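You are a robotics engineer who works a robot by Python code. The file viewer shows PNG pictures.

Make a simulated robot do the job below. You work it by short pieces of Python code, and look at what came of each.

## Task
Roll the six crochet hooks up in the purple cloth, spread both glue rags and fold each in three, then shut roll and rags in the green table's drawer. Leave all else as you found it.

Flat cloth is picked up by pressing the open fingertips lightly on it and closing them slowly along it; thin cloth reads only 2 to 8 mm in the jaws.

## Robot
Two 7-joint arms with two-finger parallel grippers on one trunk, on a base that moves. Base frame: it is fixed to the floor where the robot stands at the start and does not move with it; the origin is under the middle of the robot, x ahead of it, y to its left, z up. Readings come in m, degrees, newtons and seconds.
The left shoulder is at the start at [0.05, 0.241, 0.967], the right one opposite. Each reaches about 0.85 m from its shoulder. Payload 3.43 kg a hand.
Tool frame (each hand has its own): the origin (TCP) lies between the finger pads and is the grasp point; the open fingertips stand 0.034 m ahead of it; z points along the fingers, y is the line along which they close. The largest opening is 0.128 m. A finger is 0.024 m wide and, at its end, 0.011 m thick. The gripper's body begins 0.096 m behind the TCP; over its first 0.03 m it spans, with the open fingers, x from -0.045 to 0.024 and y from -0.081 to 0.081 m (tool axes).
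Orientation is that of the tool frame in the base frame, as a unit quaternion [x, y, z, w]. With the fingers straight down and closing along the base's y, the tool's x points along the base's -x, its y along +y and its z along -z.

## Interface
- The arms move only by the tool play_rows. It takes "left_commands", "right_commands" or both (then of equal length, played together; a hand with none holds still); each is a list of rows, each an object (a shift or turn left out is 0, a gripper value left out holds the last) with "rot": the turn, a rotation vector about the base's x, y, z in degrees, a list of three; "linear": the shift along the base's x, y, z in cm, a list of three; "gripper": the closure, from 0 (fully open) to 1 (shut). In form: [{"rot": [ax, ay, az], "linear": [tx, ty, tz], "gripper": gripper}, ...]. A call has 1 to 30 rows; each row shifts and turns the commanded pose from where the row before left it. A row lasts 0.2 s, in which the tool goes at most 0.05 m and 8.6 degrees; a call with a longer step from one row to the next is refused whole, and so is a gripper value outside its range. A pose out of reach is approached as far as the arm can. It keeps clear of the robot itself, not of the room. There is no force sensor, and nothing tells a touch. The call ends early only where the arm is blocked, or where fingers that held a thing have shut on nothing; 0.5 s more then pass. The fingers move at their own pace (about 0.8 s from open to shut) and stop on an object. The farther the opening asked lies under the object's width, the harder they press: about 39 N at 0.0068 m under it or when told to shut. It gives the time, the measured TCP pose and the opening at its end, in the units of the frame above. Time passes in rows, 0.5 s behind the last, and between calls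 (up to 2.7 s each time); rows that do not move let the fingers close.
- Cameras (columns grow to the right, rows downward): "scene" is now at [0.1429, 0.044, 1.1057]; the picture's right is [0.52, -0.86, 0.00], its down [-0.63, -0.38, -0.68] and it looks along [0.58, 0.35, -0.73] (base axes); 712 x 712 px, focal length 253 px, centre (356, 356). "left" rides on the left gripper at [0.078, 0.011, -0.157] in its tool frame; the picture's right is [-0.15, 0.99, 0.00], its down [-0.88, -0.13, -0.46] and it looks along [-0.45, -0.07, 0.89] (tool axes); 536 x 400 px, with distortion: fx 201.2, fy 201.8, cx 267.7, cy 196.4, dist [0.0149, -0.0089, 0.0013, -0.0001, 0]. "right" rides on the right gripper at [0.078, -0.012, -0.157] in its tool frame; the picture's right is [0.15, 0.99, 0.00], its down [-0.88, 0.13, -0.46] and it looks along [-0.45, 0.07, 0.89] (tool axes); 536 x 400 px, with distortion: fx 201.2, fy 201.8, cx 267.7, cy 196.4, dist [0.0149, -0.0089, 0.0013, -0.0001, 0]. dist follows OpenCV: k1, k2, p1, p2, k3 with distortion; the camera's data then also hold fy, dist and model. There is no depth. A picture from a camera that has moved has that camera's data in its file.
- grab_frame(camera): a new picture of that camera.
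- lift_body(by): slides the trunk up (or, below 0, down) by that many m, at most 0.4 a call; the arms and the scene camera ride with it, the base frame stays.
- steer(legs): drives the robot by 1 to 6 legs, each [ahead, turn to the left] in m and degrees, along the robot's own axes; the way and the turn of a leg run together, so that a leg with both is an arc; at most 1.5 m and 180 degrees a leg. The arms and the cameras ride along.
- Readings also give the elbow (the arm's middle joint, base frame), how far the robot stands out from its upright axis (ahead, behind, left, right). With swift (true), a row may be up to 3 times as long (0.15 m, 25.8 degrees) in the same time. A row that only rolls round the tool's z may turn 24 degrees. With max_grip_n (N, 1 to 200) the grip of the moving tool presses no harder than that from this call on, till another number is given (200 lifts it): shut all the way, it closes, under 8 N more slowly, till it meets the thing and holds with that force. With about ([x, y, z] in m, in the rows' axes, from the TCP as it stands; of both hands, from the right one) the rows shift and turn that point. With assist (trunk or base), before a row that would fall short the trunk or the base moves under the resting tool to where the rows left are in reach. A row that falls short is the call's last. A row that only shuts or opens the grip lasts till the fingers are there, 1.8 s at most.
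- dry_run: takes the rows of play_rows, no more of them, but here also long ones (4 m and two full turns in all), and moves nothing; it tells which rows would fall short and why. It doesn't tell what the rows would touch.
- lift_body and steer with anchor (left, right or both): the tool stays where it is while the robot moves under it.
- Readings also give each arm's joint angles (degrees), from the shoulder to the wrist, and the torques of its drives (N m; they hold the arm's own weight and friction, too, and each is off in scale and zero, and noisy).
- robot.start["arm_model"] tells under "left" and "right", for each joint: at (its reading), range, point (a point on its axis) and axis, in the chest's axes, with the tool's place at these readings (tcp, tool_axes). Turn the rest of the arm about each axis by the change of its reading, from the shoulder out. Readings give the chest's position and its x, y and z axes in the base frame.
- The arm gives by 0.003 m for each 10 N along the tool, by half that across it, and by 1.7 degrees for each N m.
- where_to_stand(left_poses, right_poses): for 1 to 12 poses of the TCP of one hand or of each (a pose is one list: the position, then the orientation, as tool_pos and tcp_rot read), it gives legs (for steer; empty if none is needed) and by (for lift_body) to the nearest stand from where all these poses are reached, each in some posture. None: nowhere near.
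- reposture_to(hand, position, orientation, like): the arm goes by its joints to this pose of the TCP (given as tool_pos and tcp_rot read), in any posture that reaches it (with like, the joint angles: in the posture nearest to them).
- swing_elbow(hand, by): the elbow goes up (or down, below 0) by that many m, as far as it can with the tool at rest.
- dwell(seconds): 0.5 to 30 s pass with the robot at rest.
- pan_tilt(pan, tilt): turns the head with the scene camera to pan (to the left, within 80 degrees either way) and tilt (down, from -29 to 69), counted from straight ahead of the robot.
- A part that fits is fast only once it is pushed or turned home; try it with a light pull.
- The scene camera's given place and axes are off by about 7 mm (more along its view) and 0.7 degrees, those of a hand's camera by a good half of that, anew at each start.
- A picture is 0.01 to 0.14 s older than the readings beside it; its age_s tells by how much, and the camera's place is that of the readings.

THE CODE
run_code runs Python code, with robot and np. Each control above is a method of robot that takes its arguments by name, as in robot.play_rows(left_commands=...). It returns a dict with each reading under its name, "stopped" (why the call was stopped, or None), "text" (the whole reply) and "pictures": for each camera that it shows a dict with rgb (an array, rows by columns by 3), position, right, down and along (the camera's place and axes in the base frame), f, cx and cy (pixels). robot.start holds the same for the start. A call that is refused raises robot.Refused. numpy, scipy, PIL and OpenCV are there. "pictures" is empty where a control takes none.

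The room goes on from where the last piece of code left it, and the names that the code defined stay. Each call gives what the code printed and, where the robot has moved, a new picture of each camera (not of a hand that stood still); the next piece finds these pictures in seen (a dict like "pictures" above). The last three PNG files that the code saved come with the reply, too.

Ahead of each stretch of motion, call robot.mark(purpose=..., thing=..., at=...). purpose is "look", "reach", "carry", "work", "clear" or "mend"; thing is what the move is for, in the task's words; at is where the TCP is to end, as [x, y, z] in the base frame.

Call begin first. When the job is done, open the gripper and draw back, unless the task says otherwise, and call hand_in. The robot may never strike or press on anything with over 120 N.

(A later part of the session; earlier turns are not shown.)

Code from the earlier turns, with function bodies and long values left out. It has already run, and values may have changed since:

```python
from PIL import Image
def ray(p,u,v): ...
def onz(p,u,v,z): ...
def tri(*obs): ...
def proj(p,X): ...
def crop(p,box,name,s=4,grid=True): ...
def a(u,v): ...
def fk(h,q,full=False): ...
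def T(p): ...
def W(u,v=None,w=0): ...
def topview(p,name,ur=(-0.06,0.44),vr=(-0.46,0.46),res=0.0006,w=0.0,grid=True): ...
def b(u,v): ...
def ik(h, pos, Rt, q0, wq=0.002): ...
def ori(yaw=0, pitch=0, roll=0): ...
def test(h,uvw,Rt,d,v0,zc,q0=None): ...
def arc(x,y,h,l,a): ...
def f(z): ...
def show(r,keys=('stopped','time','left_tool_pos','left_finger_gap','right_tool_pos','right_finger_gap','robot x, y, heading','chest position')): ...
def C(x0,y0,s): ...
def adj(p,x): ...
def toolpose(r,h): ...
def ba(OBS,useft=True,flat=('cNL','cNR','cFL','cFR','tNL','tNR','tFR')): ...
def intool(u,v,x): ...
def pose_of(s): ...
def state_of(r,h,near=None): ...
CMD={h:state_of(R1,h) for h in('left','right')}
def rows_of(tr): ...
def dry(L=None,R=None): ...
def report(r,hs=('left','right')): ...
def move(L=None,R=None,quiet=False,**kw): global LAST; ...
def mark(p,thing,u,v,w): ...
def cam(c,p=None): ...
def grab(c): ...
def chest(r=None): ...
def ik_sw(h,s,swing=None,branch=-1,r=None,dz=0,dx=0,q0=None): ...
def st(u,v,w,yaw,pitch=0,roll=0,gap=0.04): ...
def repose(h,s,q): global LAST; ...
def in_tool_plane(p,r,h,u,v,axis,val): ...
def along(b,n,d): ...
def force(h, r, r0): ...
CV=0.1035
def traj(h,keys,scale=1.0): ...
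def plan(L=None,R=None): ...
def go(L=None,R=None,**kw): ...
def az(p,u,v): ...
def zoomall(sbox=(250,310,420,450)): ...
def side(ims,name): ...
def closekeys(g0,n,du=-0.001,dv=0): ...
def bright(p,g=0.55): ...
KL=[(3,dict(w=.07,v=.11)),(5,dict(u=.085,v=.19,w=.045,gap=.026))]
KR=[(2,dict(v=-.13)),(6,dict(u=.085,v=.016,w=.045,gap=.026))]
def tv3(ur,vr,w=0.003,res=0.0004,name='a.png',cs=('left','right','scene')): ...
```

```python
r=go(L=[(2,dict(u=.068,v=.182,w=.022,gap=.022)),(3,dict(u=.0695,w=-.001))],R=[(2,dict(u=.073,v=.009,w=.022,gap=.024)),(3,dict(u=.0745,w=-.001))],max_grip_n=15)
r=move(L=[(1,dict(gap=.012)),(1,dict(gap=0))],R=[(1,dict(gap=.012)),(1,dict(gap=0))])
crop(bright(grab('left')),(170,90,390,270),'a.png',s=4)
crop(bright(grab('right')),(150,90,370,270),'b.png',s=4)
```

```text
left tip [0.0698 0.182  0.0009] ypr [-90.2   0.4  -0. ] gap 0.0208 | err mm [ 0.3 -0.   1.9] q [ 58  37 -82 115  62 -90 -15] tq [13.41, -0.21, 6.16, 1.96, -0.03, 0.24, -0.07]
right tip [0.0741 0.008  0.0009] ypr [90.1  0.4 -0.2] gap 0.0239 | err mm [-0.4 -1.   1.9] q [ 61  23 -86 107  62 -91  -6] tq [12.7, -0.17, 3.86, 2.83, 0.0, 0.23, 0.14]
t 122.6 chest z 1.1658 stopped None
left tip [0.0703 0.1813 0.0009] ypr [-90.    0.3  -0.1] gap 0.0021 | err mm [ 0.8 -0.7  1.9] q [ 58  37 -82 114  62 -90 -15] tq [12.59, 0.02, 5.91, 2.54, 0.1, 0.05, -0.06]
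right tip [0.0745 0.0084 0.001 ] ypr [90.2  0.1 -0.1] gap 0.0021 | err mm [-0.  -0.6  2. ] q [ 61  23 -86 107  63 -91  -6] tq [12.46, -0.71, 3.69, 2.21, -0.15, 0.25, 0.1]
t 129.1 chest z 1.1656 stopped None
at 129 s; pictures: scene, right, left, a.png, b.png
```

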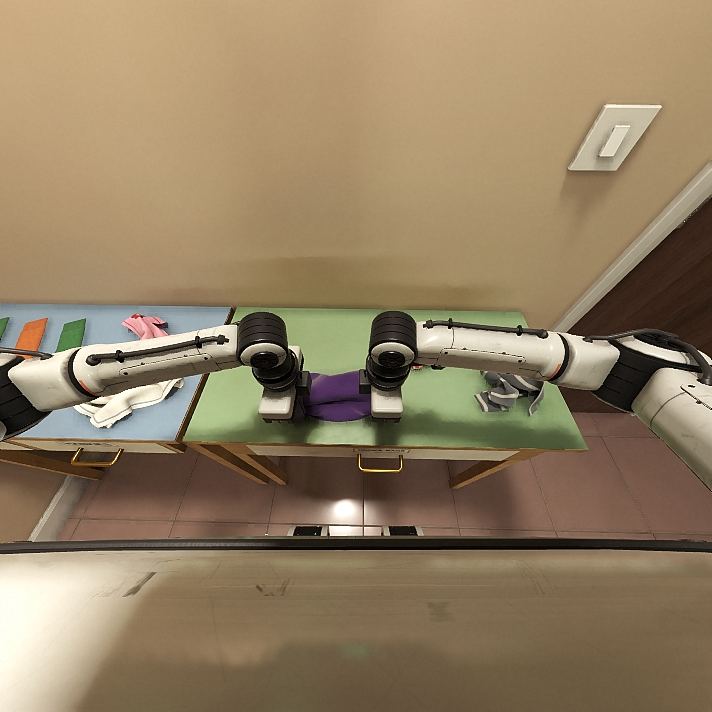

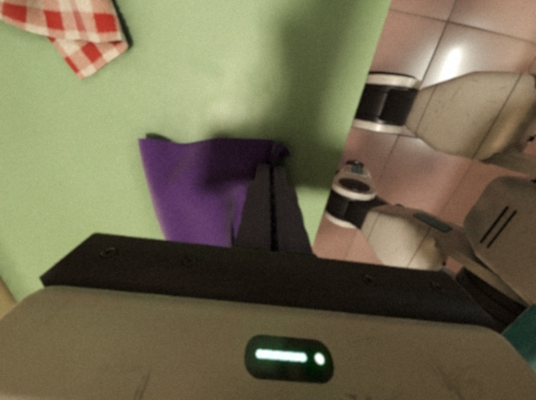

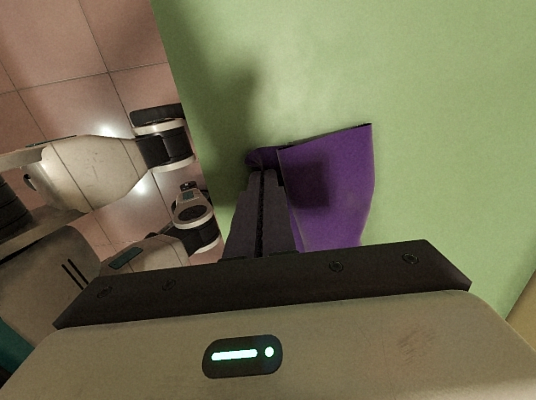

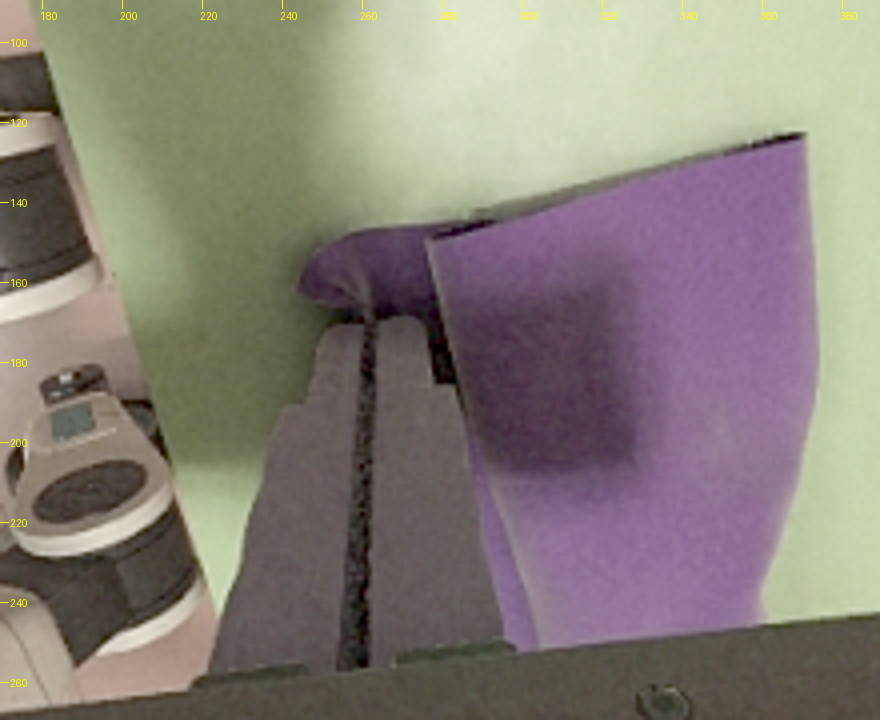

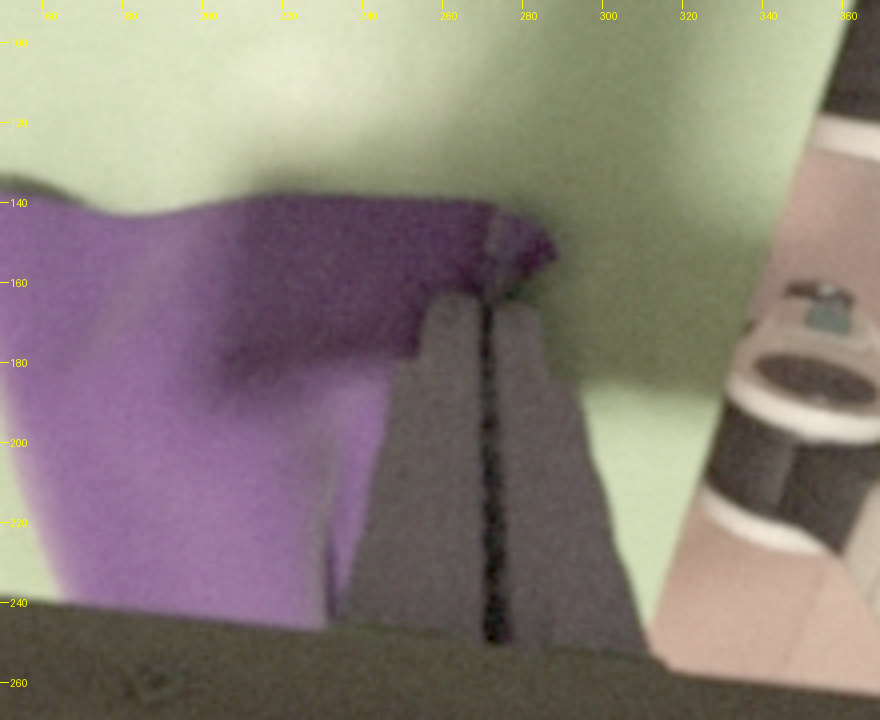

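```python
mark('mend','purple cloth: open the loose outer turn',.30,CV,.03)
def KK(v): return [(2,dict(u=.062,w=.035,pitch=5)),(3,dict(u=.085,w=.11,pitch=10)),(3,dict(u=.17,w=.145,pitch=10,v=v)),(3,dict(u=.255,w=.11,pitch=6)),(3,dict(u=.305,w=.04,pitch=2))]
r=go(KK(.187),KK(.014))
crop(bright(grab('scene'),.7),(250,290,420,430),'c.png',s=7)
tv3((0.05,0.34),(-0.06,0.27),cs=('left','right'),w=.008)
```

```text
left tip [0.3047 0.1868 0.0398] ypr [-90.2   1.8   0.1] gap 0.0021 | err mm [-0.3 -0.2 -0.2] q [ 72  14 -76  54  69 -86 -53] tq [23.08, -0.81, 6.45, 2.09, -0.28, 0.09, -0.04]
right tip [0.3051 0.0137 0.0405] ypr [90.2  2.3 -0. ] gap 0.0021 | err mm [ 0.1 -0.3  0.5] q [ 74   3 -80  46  71 -84 -46] tq [19.76, -0.49, 3.51, 2.11, -0.19, 0.2, 0.15]
t 132.4 chest z 1.1667 stopped None
at 132 s; pictures: scene, right, left, c.png, a.png
```

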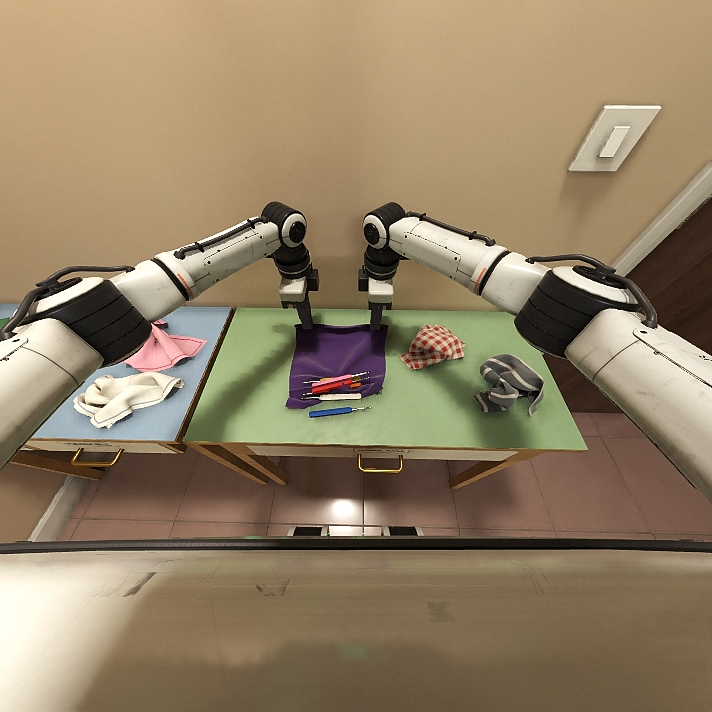

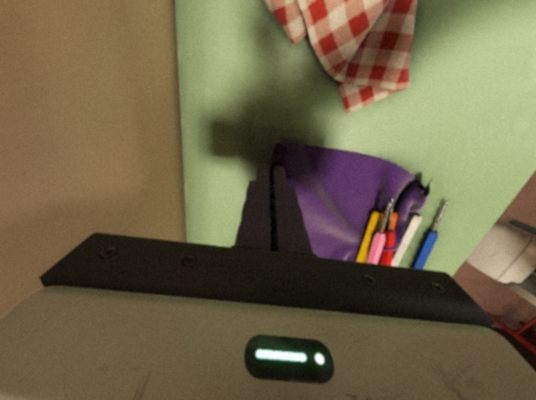

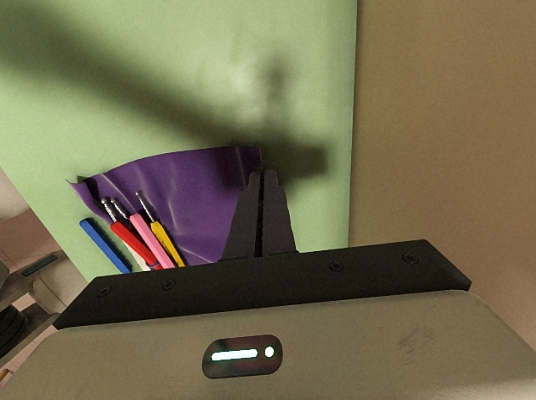

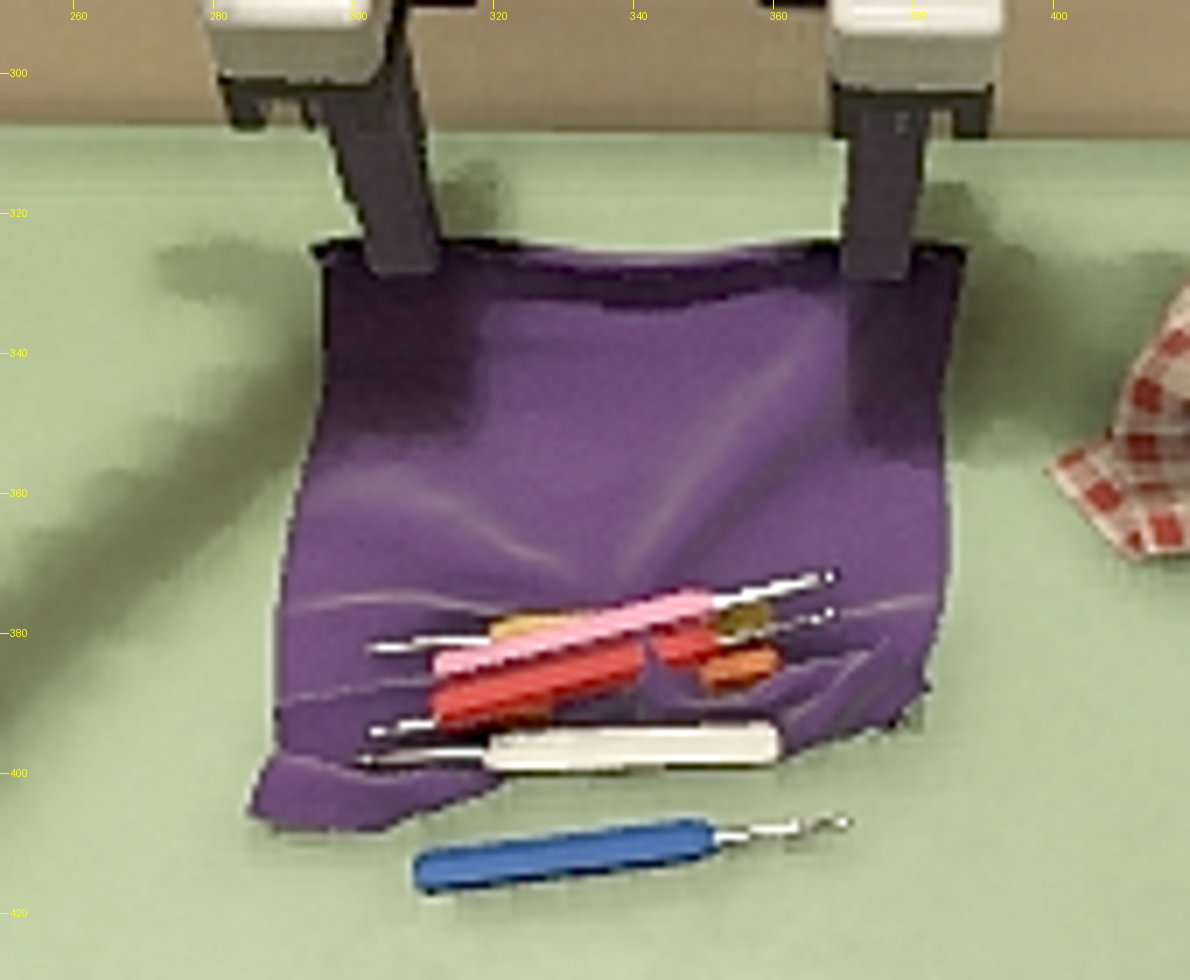

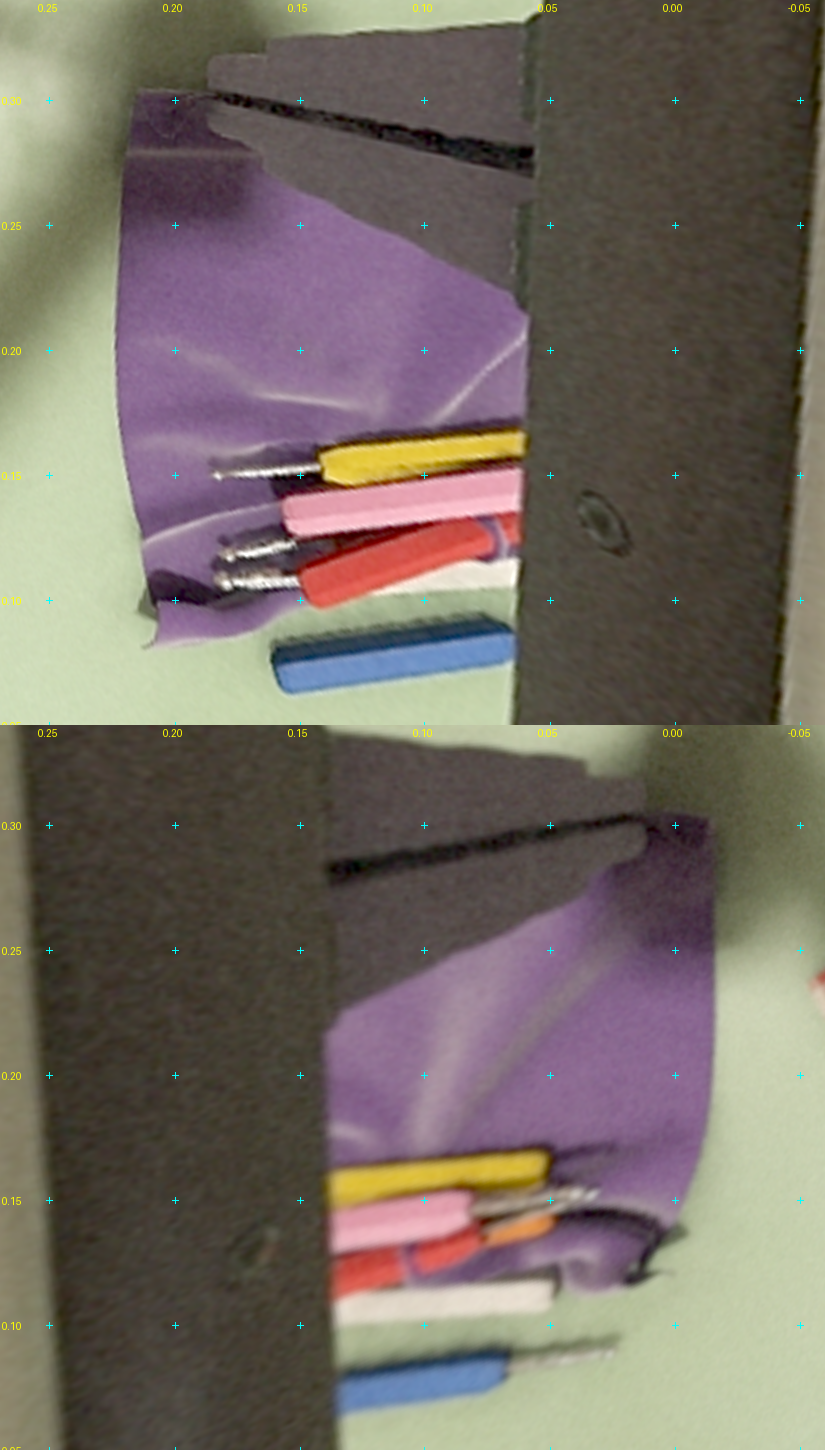

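```python
def KK(v): return [(3,dict(u=.316,w=.008,pitch=0,v=v)),(1,dict(gap=.026))]
r=go(KK(.19),KK(.012))
KL=[(2,dict(w=.035)),(5,dict(u=.17,v=.20,w=.075,gap=.03))]
KR=[(2,dict(w=.035)),(5,dict(u=.17,v=-.01,w=.075,gap=.03))]
mark('mend','crochet hooks',.17,.2,.075)
r=go(KL,KR)
crop(bright(grab('left'),.7),(130,40,430,270),'b.png',s=5)
crop(bright(grab('right'),.7),(130,40,430,270),'c.png',s=5)
crop(bright(grab('scene'),.7),(250,300,420,440),'a.png',s=7)
```

```text
left tip [0.3156 0.1903 0.0076] ypr [-90.2  -0.   -0. ] gap 0.0260 | err mm [-0.4  0.3 -0.4] q [ 71   8 -76  40  69 -83 -60] tq [23.89, -0.78, 5.36, 2.42, -0.2, -0.03, -0.04]
right tip [0.3156 0.0114 0.0083] ypr [90.2  0.2  0.1] gap 0.0260 | err mm [-0.4 -0.6  0.3] q [ 73  -4 -79  29  71 -81 -56] tq [20.4, -0.82, 2.48, 2.2, -0.12, 0.1, 0.15]
t 133.7 chest z 1.1667 stopped None
left tip [0.1701 0.1997 0.0747] ypr [-90.2   0.3   0. ] gap 0.0291 | err mm [ 0.1 -0.3 -0.3] q [ 69  33 -75  98  73 -95 -30] tq [18.33, -0.55, 9.03, 1.36, -0.05, -0.18, -0.09]
right tip [ 0.1695 -0.0115  0.0754] ypr [90.1  0.7  0.2] gap 0.0291 | err mm [-0.5 -1.5  0.4] q [ 71  23 -78  94  72 -95 -20] tq [16.36, -0.76, 4.95, 1.78, -0.05, 0.04, 0.04]
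t 135.7 chest z 1.1663 stopped None
at 136 s; pictures: scene, right, left, b.png, c.png, a.png
```

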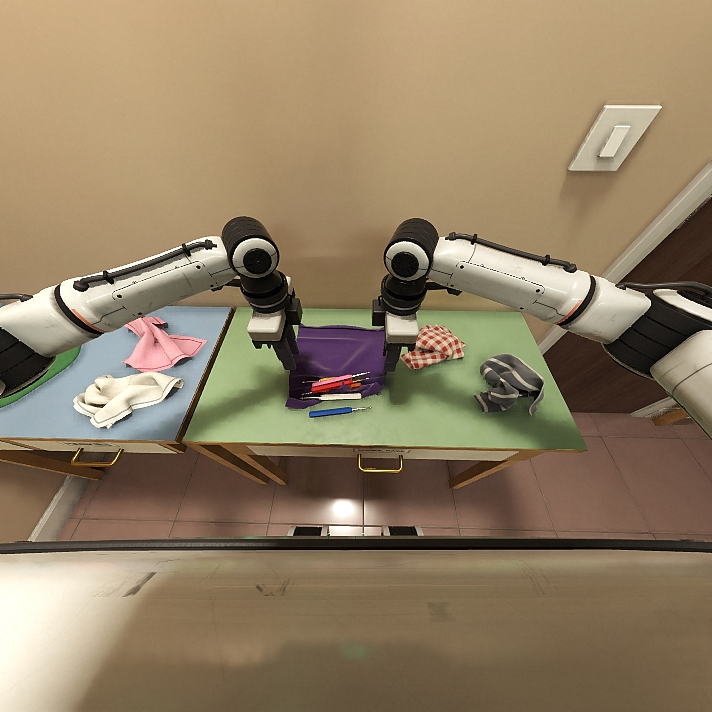

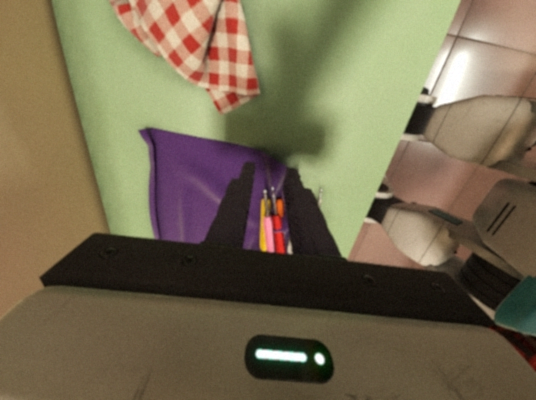

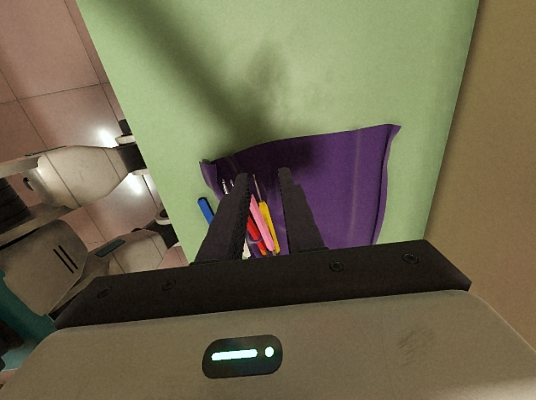

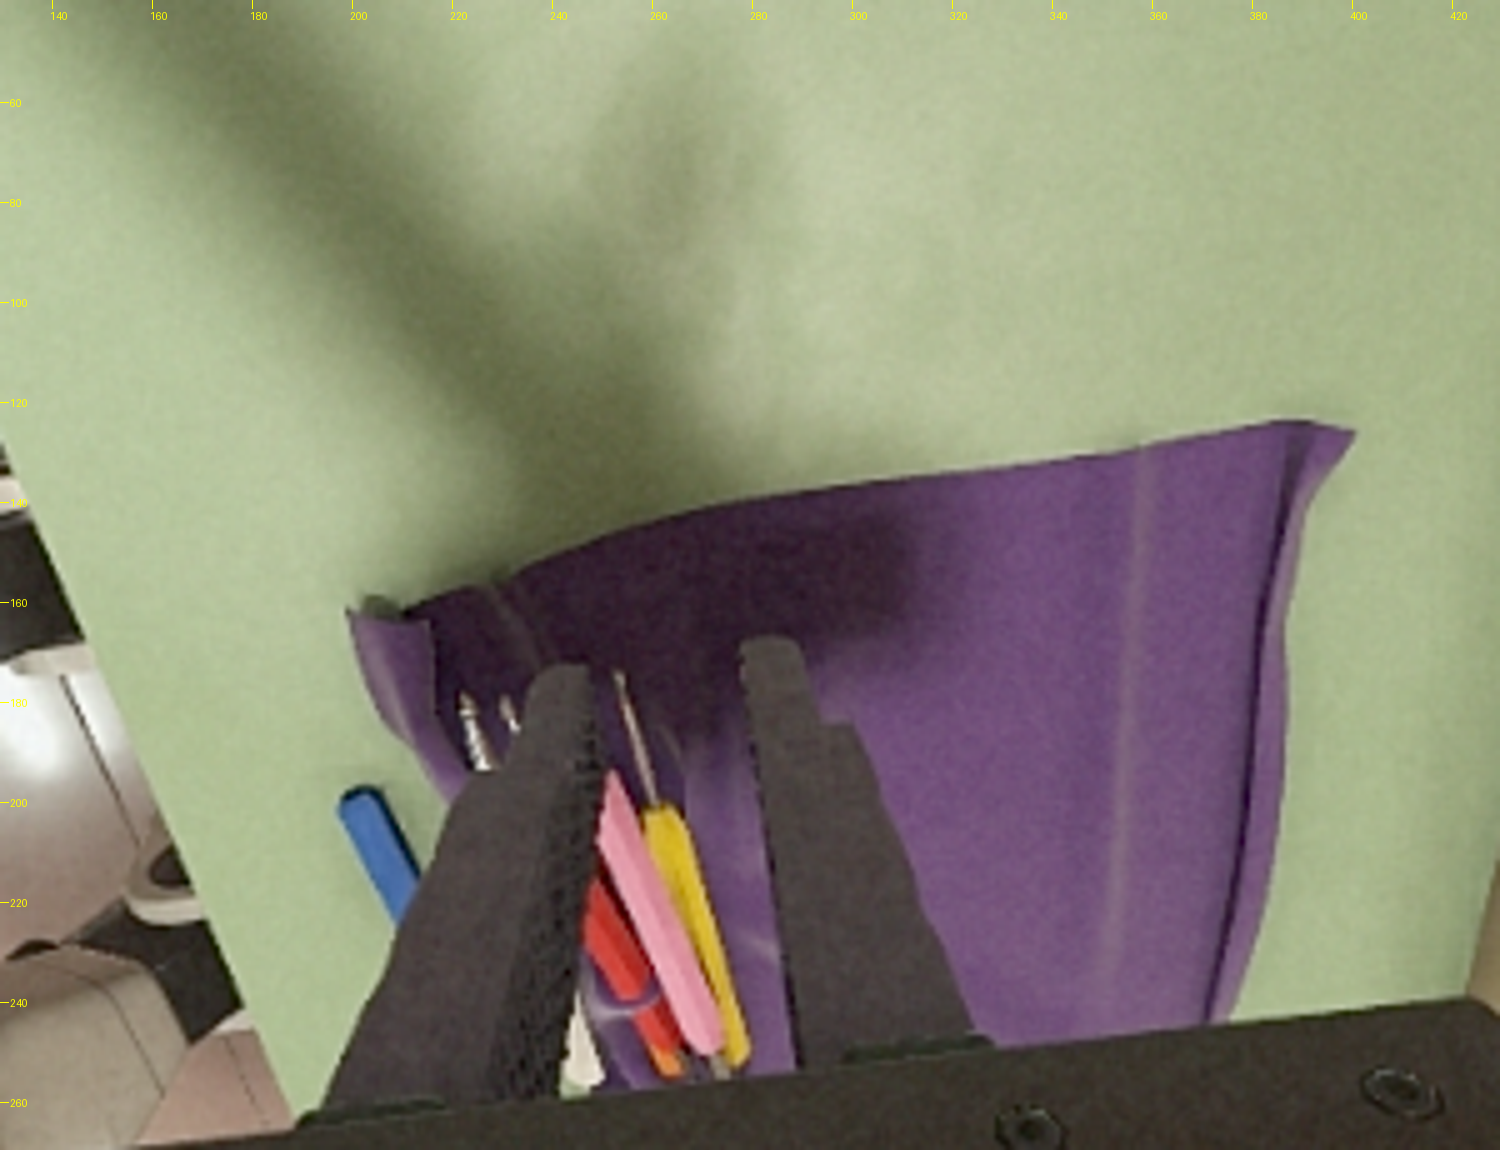

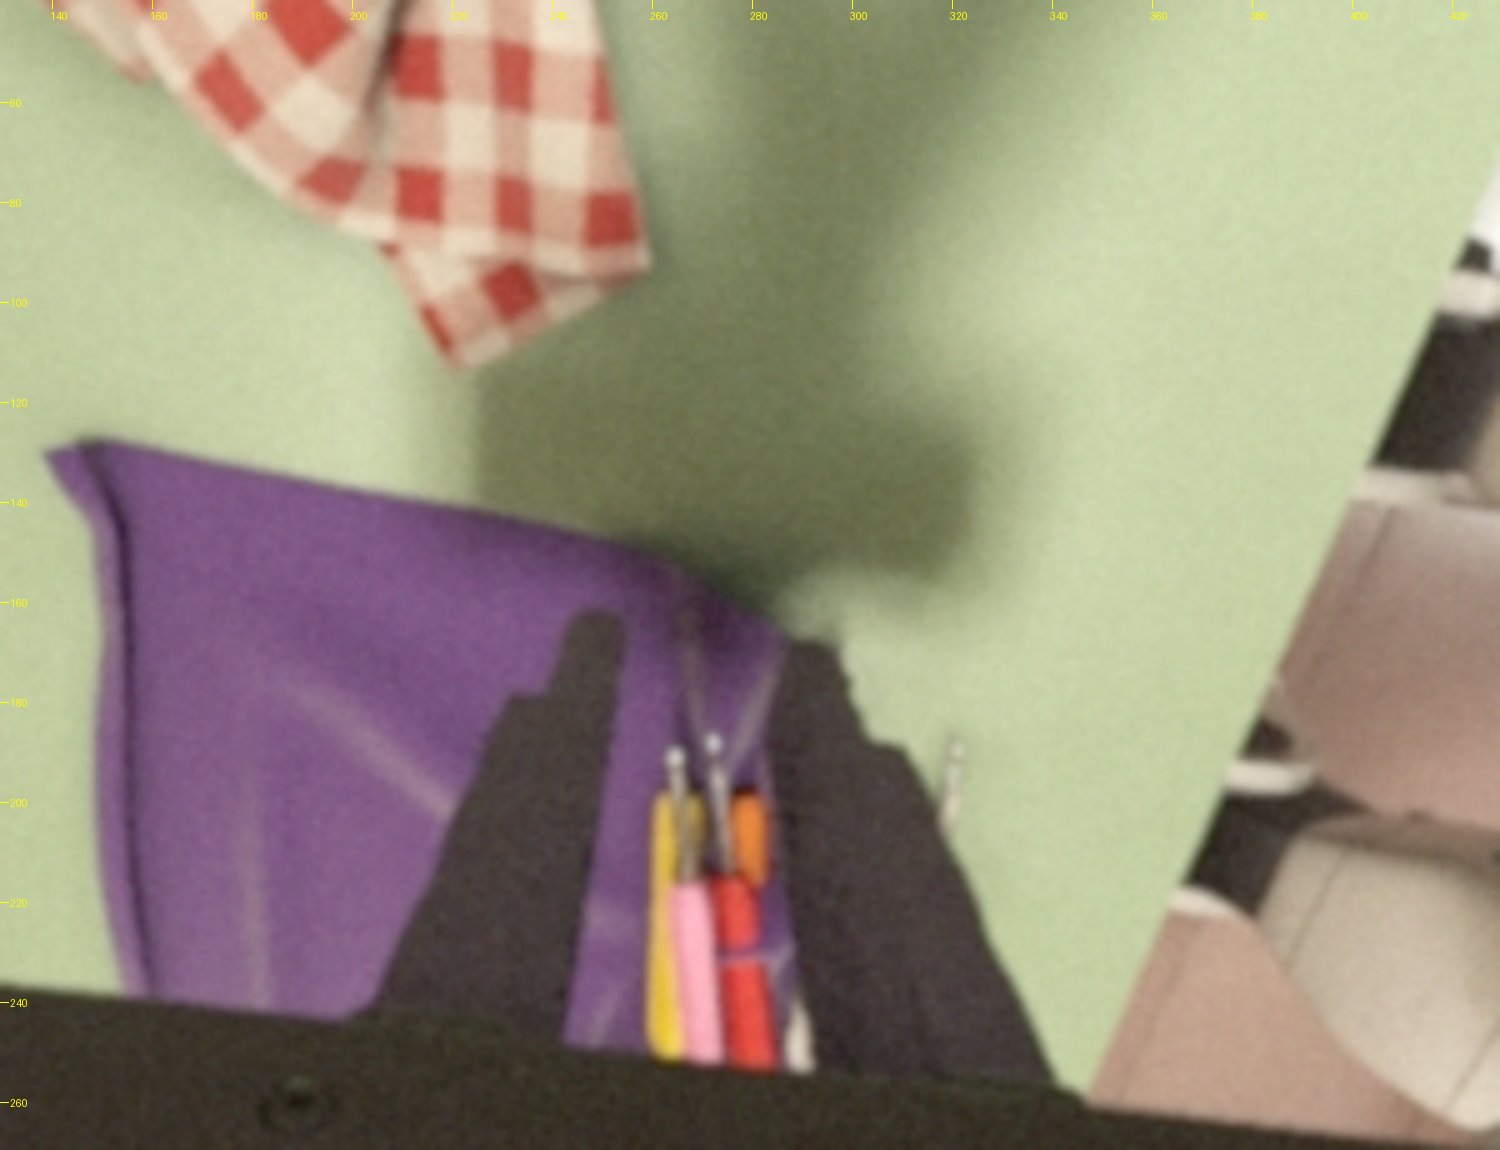

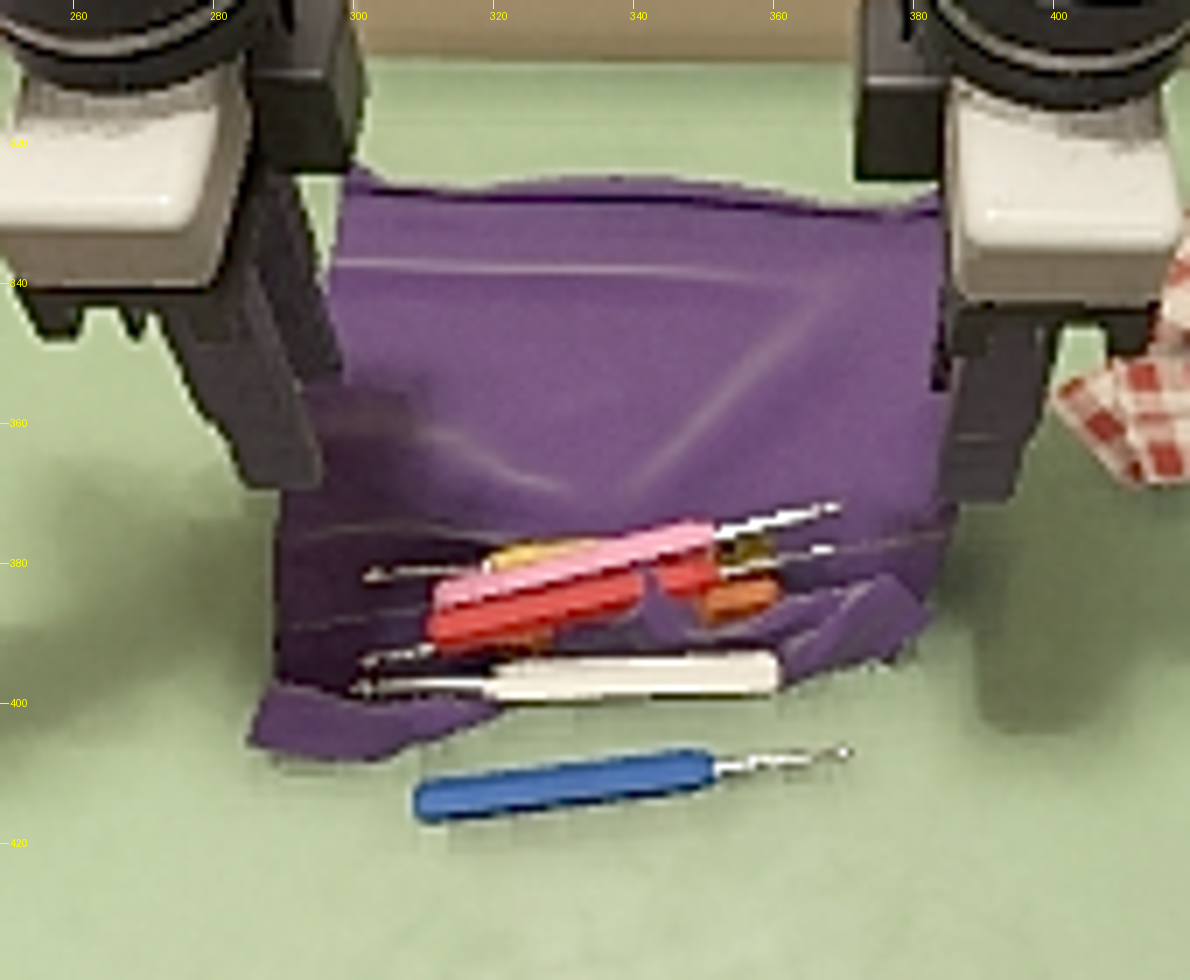

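```python
PA=dict(seen)
s_=cam('scene');z7b=C(250,300,7)
print('blue',T(onz(s_,*z7b(415,803),.757)).round(4),T(onz(s_,*z7b(714,769),.757)).round(4))
print('white',T(onz(s_,*z7b(779,676),.759)).round(4),T(onz(s_,*z7b(487,686),.759)).round(4))
mark('mend','blue crochet hook',.077,.104,.002)
r=go(L=[(6,dict(u=.077,v=.104,w=.05,yaw=-82,gap=.03))],R=[(6,dict(u=.16,v=-.085,w=.08))])
crop(bright(grab('left'),.7),(200,60,420,270),'b.png',s=6)
```

```text
blue [0.0729 0.1609 0.007 ] [0.0862 0.0665 0.007 ]
white [0.1184 0.0458 0.009 ] [0.1129 0.1419 0.009 ]
left tip [0.0766 0.1036 0.0498] ypr [-82.3  -0.    0.3] gap 0.0291 | err mm [-0.4 -0.4 -0.2] q [ 63  22 -79 109  66 -98   0] tq [16.22, -0.95, 8.3, 2.51, -0.09, 0.02, -0.12]
right tip [ 0.1597 -0.0859  0.0805] ypr [90.2  0.4  0.2] gap 0.0291 | err mm [-0.3 -0.9  0.5] q [ 69  36 -76 103  74 -95 -25] tq [15.68, 0.33, 4.94, 1.65, -0.09, 0.07, 0.08]
t 137.2 chest z 1.1663 stopped None
at 137 s; pictures: scene, right, left, b.png
```

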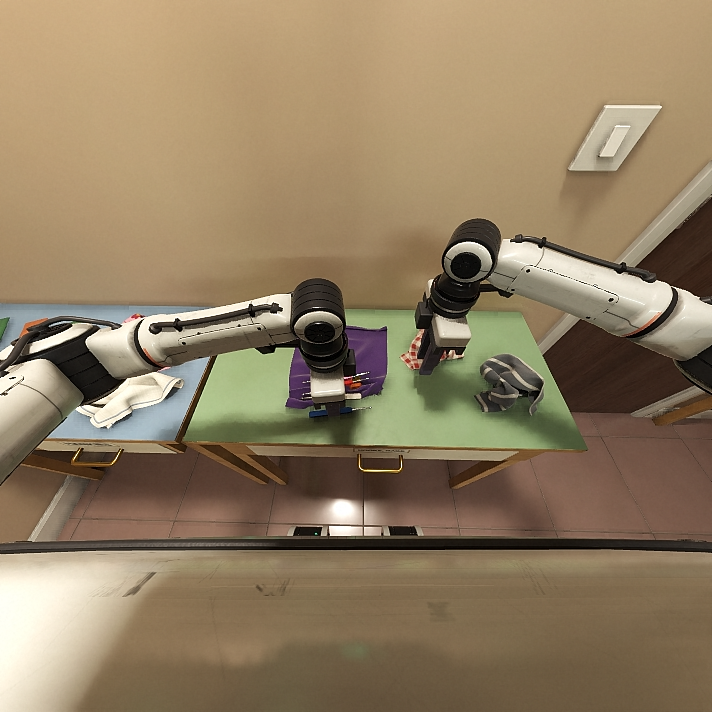

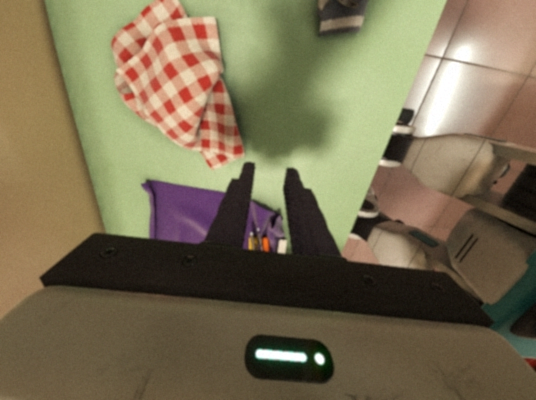

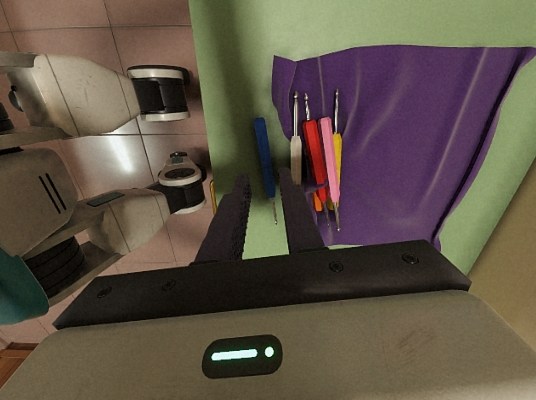

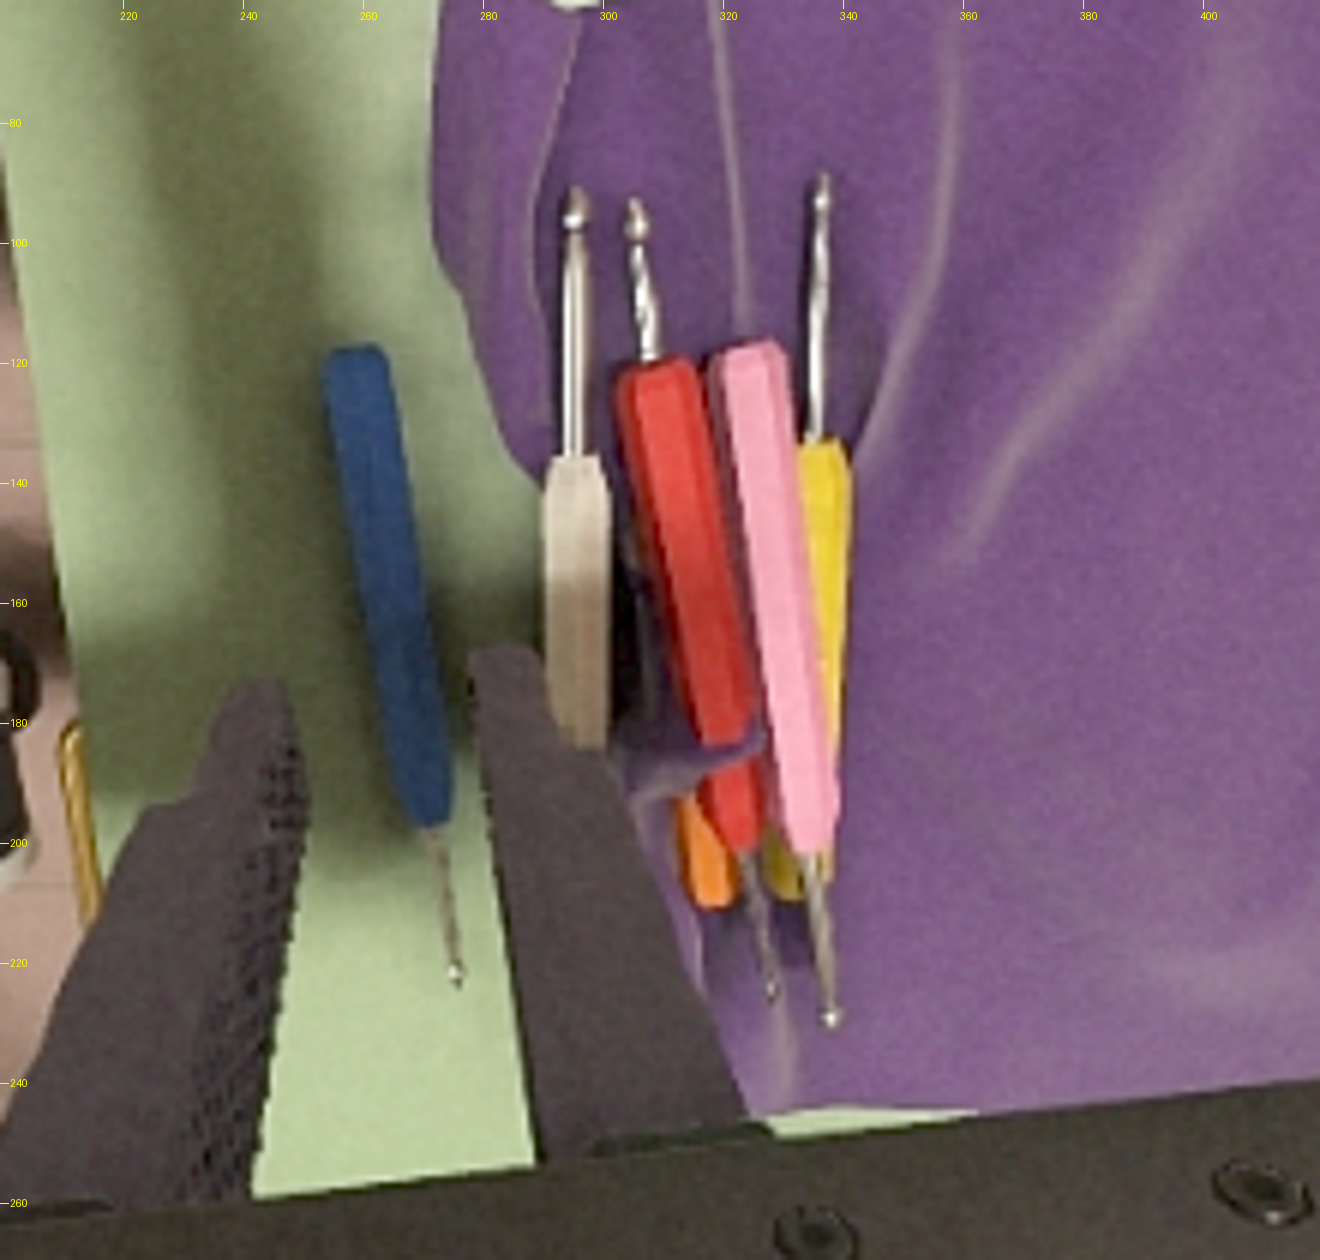

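```python
lc=cam('left');sA=cam('scene',PA['scene']);y6=C(200,60,6)
H={'blu':((415,803),(355,346),(714,769),(427,825)),'wht':((779,676),None,(487,686),(575,457)),'pnk':((433,597),(748,341),(714,535),(810,853)),'red':((428,630),(655,359),(722,571),(739,849)),'yel':((774,546),(795,899),(490,560),(822,440)),'org':((778,593),(716,907),None,None)}
for k,(sb_,lb_,sn,ln) in H.items():
    print(k,[ (T(tri((sA,*z7b(*s)),(lc,*y6(*l)))[0]).round(4),tri((sA,*z7b(*s)),(lc,*y6(*l)))[1][0]) for s,l in((sb_,lb_),(sn,ln)) if s and l])
print('tips',{k:T(tri((sA,*z7b(*s)),(lc,*y6(*l)))[0]).round(4) for k,(s,l) in dict(wht=((352,687),(577,188)),org=((362,662),(635,199)),yel=((364,576),(823,173)),pnk=((840,508),(832,1028)),red=((835,549),(772,1000))).items()})
```

```text
blu [(array([0.0713, 0.1605, 0.0105]), 0.0003), (array([0.0834, 0.0663, 0.0138]), 0.0002)]
wht [(array([0.1113, 0.1413, 0.0124]), 0.0)]
pnk [(array([0.1392, 0.1614, 0.0205]), 0.0003), (array([0.1587, 0.0681, 0.032 ]), 0.0003)]
red [(array([0.1215, 0.1597, 0.0307]), 0.0005), (array([0.1473, 0.0656, 0.0262]), 0.0007)]
yel [(array([0.1635, 0.048 , 0.0162]), 0.0002), (array([0.1553, 0.1443, 0.0174]), 0.0003)]
org [(array([0.1462, 0.0464, 0.0158]), 0.0003)]
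tips {'wht': array([0.1093, 0.1851, 0.0138]), 'org': array([0.1194, 0.1835, 0.0118]), 'yel': array([0.1502, 0.1868, 0.0144]), 'pnk': array([0.1692, 0.0262, 0.0329]), 'red': array([0.1585, 0.0275, 0.0242])}
at 137 s; pictures: none, as the robot has not moved
```

```python
CV=0.101;U0=0.211
r=move(L=[(4,dict(u=.0783,v=.109,w=.002)),(1,dict(gap=0))],max_grip_n=10)
mark('mend','blue crochet hook',U0+.015,CV+.0065,.0055)
r=go(L=[(3,dict(w=.048,u=.088)),(5,dict(u=U0+.011,v=CV+.0065,w=.045,yaw=-90)),(3,dict(u=U0+.015,w=.0055)),(1,dict(gap=.024))])
mark('mend','red crochet hook',.1247,.148,.024)
r=go(L=[(3,dict(w=.05,u=U0+.008)),(4,dict(u=.125,v=.148,w=.05,yaw=-74.7,gap=.023))])
crop(bright(grab('left'),.7),(190,90,390,270),'b.png',s=6)
```

```text
left tip [0.0789 0.1092 0.0013] ypr [-81.8  -0.1   0.2] gap 0.0138 | err mm [ 0.6  0.2 -0.7] q [ 59  23 -82 106  61 -93  -3] tq [16.82, -1.77, 8.01, 2.96, -0.12, -0.05, -0.09]
t 139.9 chest z 1.1663 stopped None
left tip [0.2263 0.1071 0.0049] ypr [-89.8  -0.1  -0.1] gap 0.0237 | err mm [ 0.3 -0.4 -0.6] q [ 67  11 -79  68  66 -87 -35] tq [21.13, -2.06, 7.78, 2.46, -0.16, -0.08, -0.05]
t 142.8 chest z 1.1669 stopped None
left tip [0.1249 0.1481 0.0498] ypr [-74.4   0.1  -0.2] gap 0.0237 | err mm [-0.1  0.1 -0.2] q [ 64  28 -76 104  68 -96  -4] tq [18.18, -1.31, 8.46, 2.13, -0.04, -0.19, -0.09]
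t 144.6 chest z 1.1657 stopped None
at 145 s; pictures: scene, left, b.png
```

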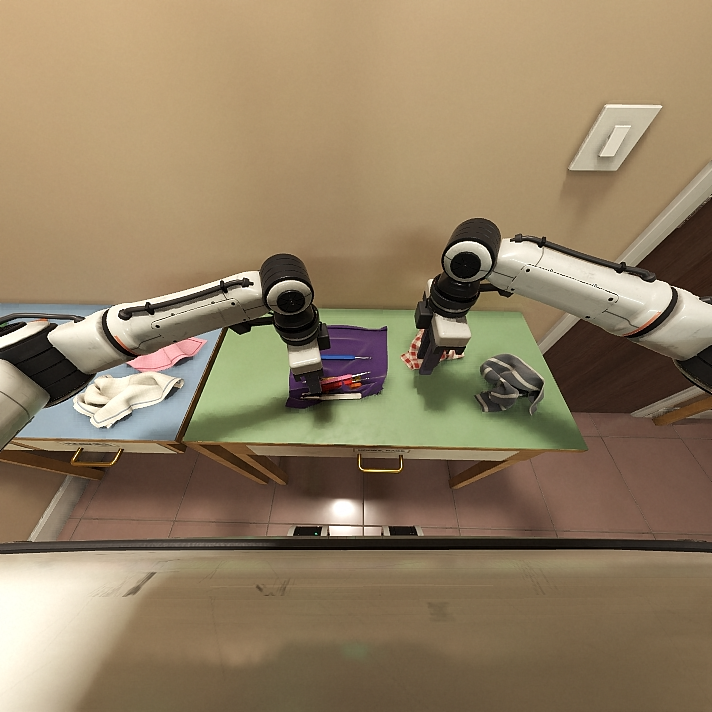

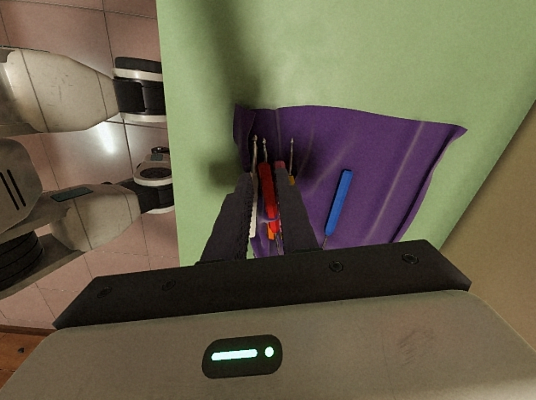

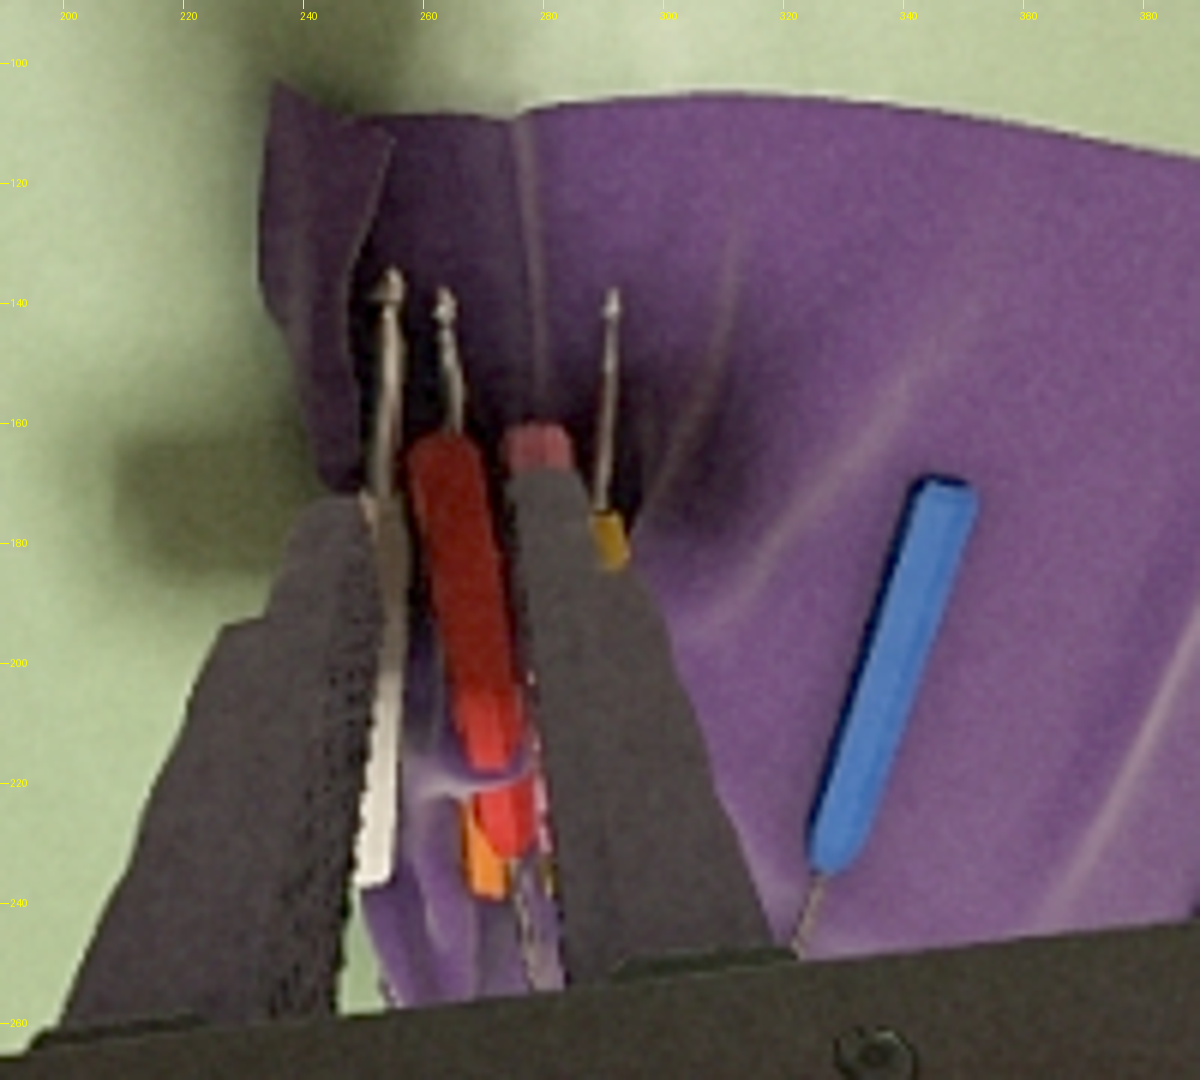

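```python
r=move(L=[(3,dict(u=.1245,v=.147,w=.023)),(1,dict(gap=0))],max_grip_n=15)
crop(bright(grab('left'),.7),(190,90,390,270),'a.png',s=4)
if 0.010<r['left_finger_gap']<0.018:
    r=move(L=[(5,dict(du=-.264*.035,dv=.964*.035,dw=.002))])
crop(bright(grab('left'),.7),(190,90,390,270),'b.png',s=5)
crop(bright(grab('scene'),.7),(250,320,420,440),'c.png',s=7)
```

```text
left tip [0.1247 0.1472 0.0227] ypr [-74.5  -0.2  -0.1] gap 0.0122 | err mm [ 0.2  0.2 -0.3] q [ 62  27 -78 102  65 -93  -5] tq [17.54, -0.71, 8.27, 2.4, -0.12, -0.05, -0.13]
t 146.7 chest z 1.1657 stopped None
left tip [0.1151 0.18   0.0246] ypr [-74.5  -0.2  -0.1] gap 0.0122 | err mm [-0.2 -0.8 -0.4] q [ 61  33 -77 106  66 -93  -6] tq [16.95, -0.33, 8.22, 2.13, -0.13, -0.14, -0.11]
t 148.1 chest z 1.1657 stopped None
at 148 s; pictures: scene, left, a.png, b.png, c.png
```

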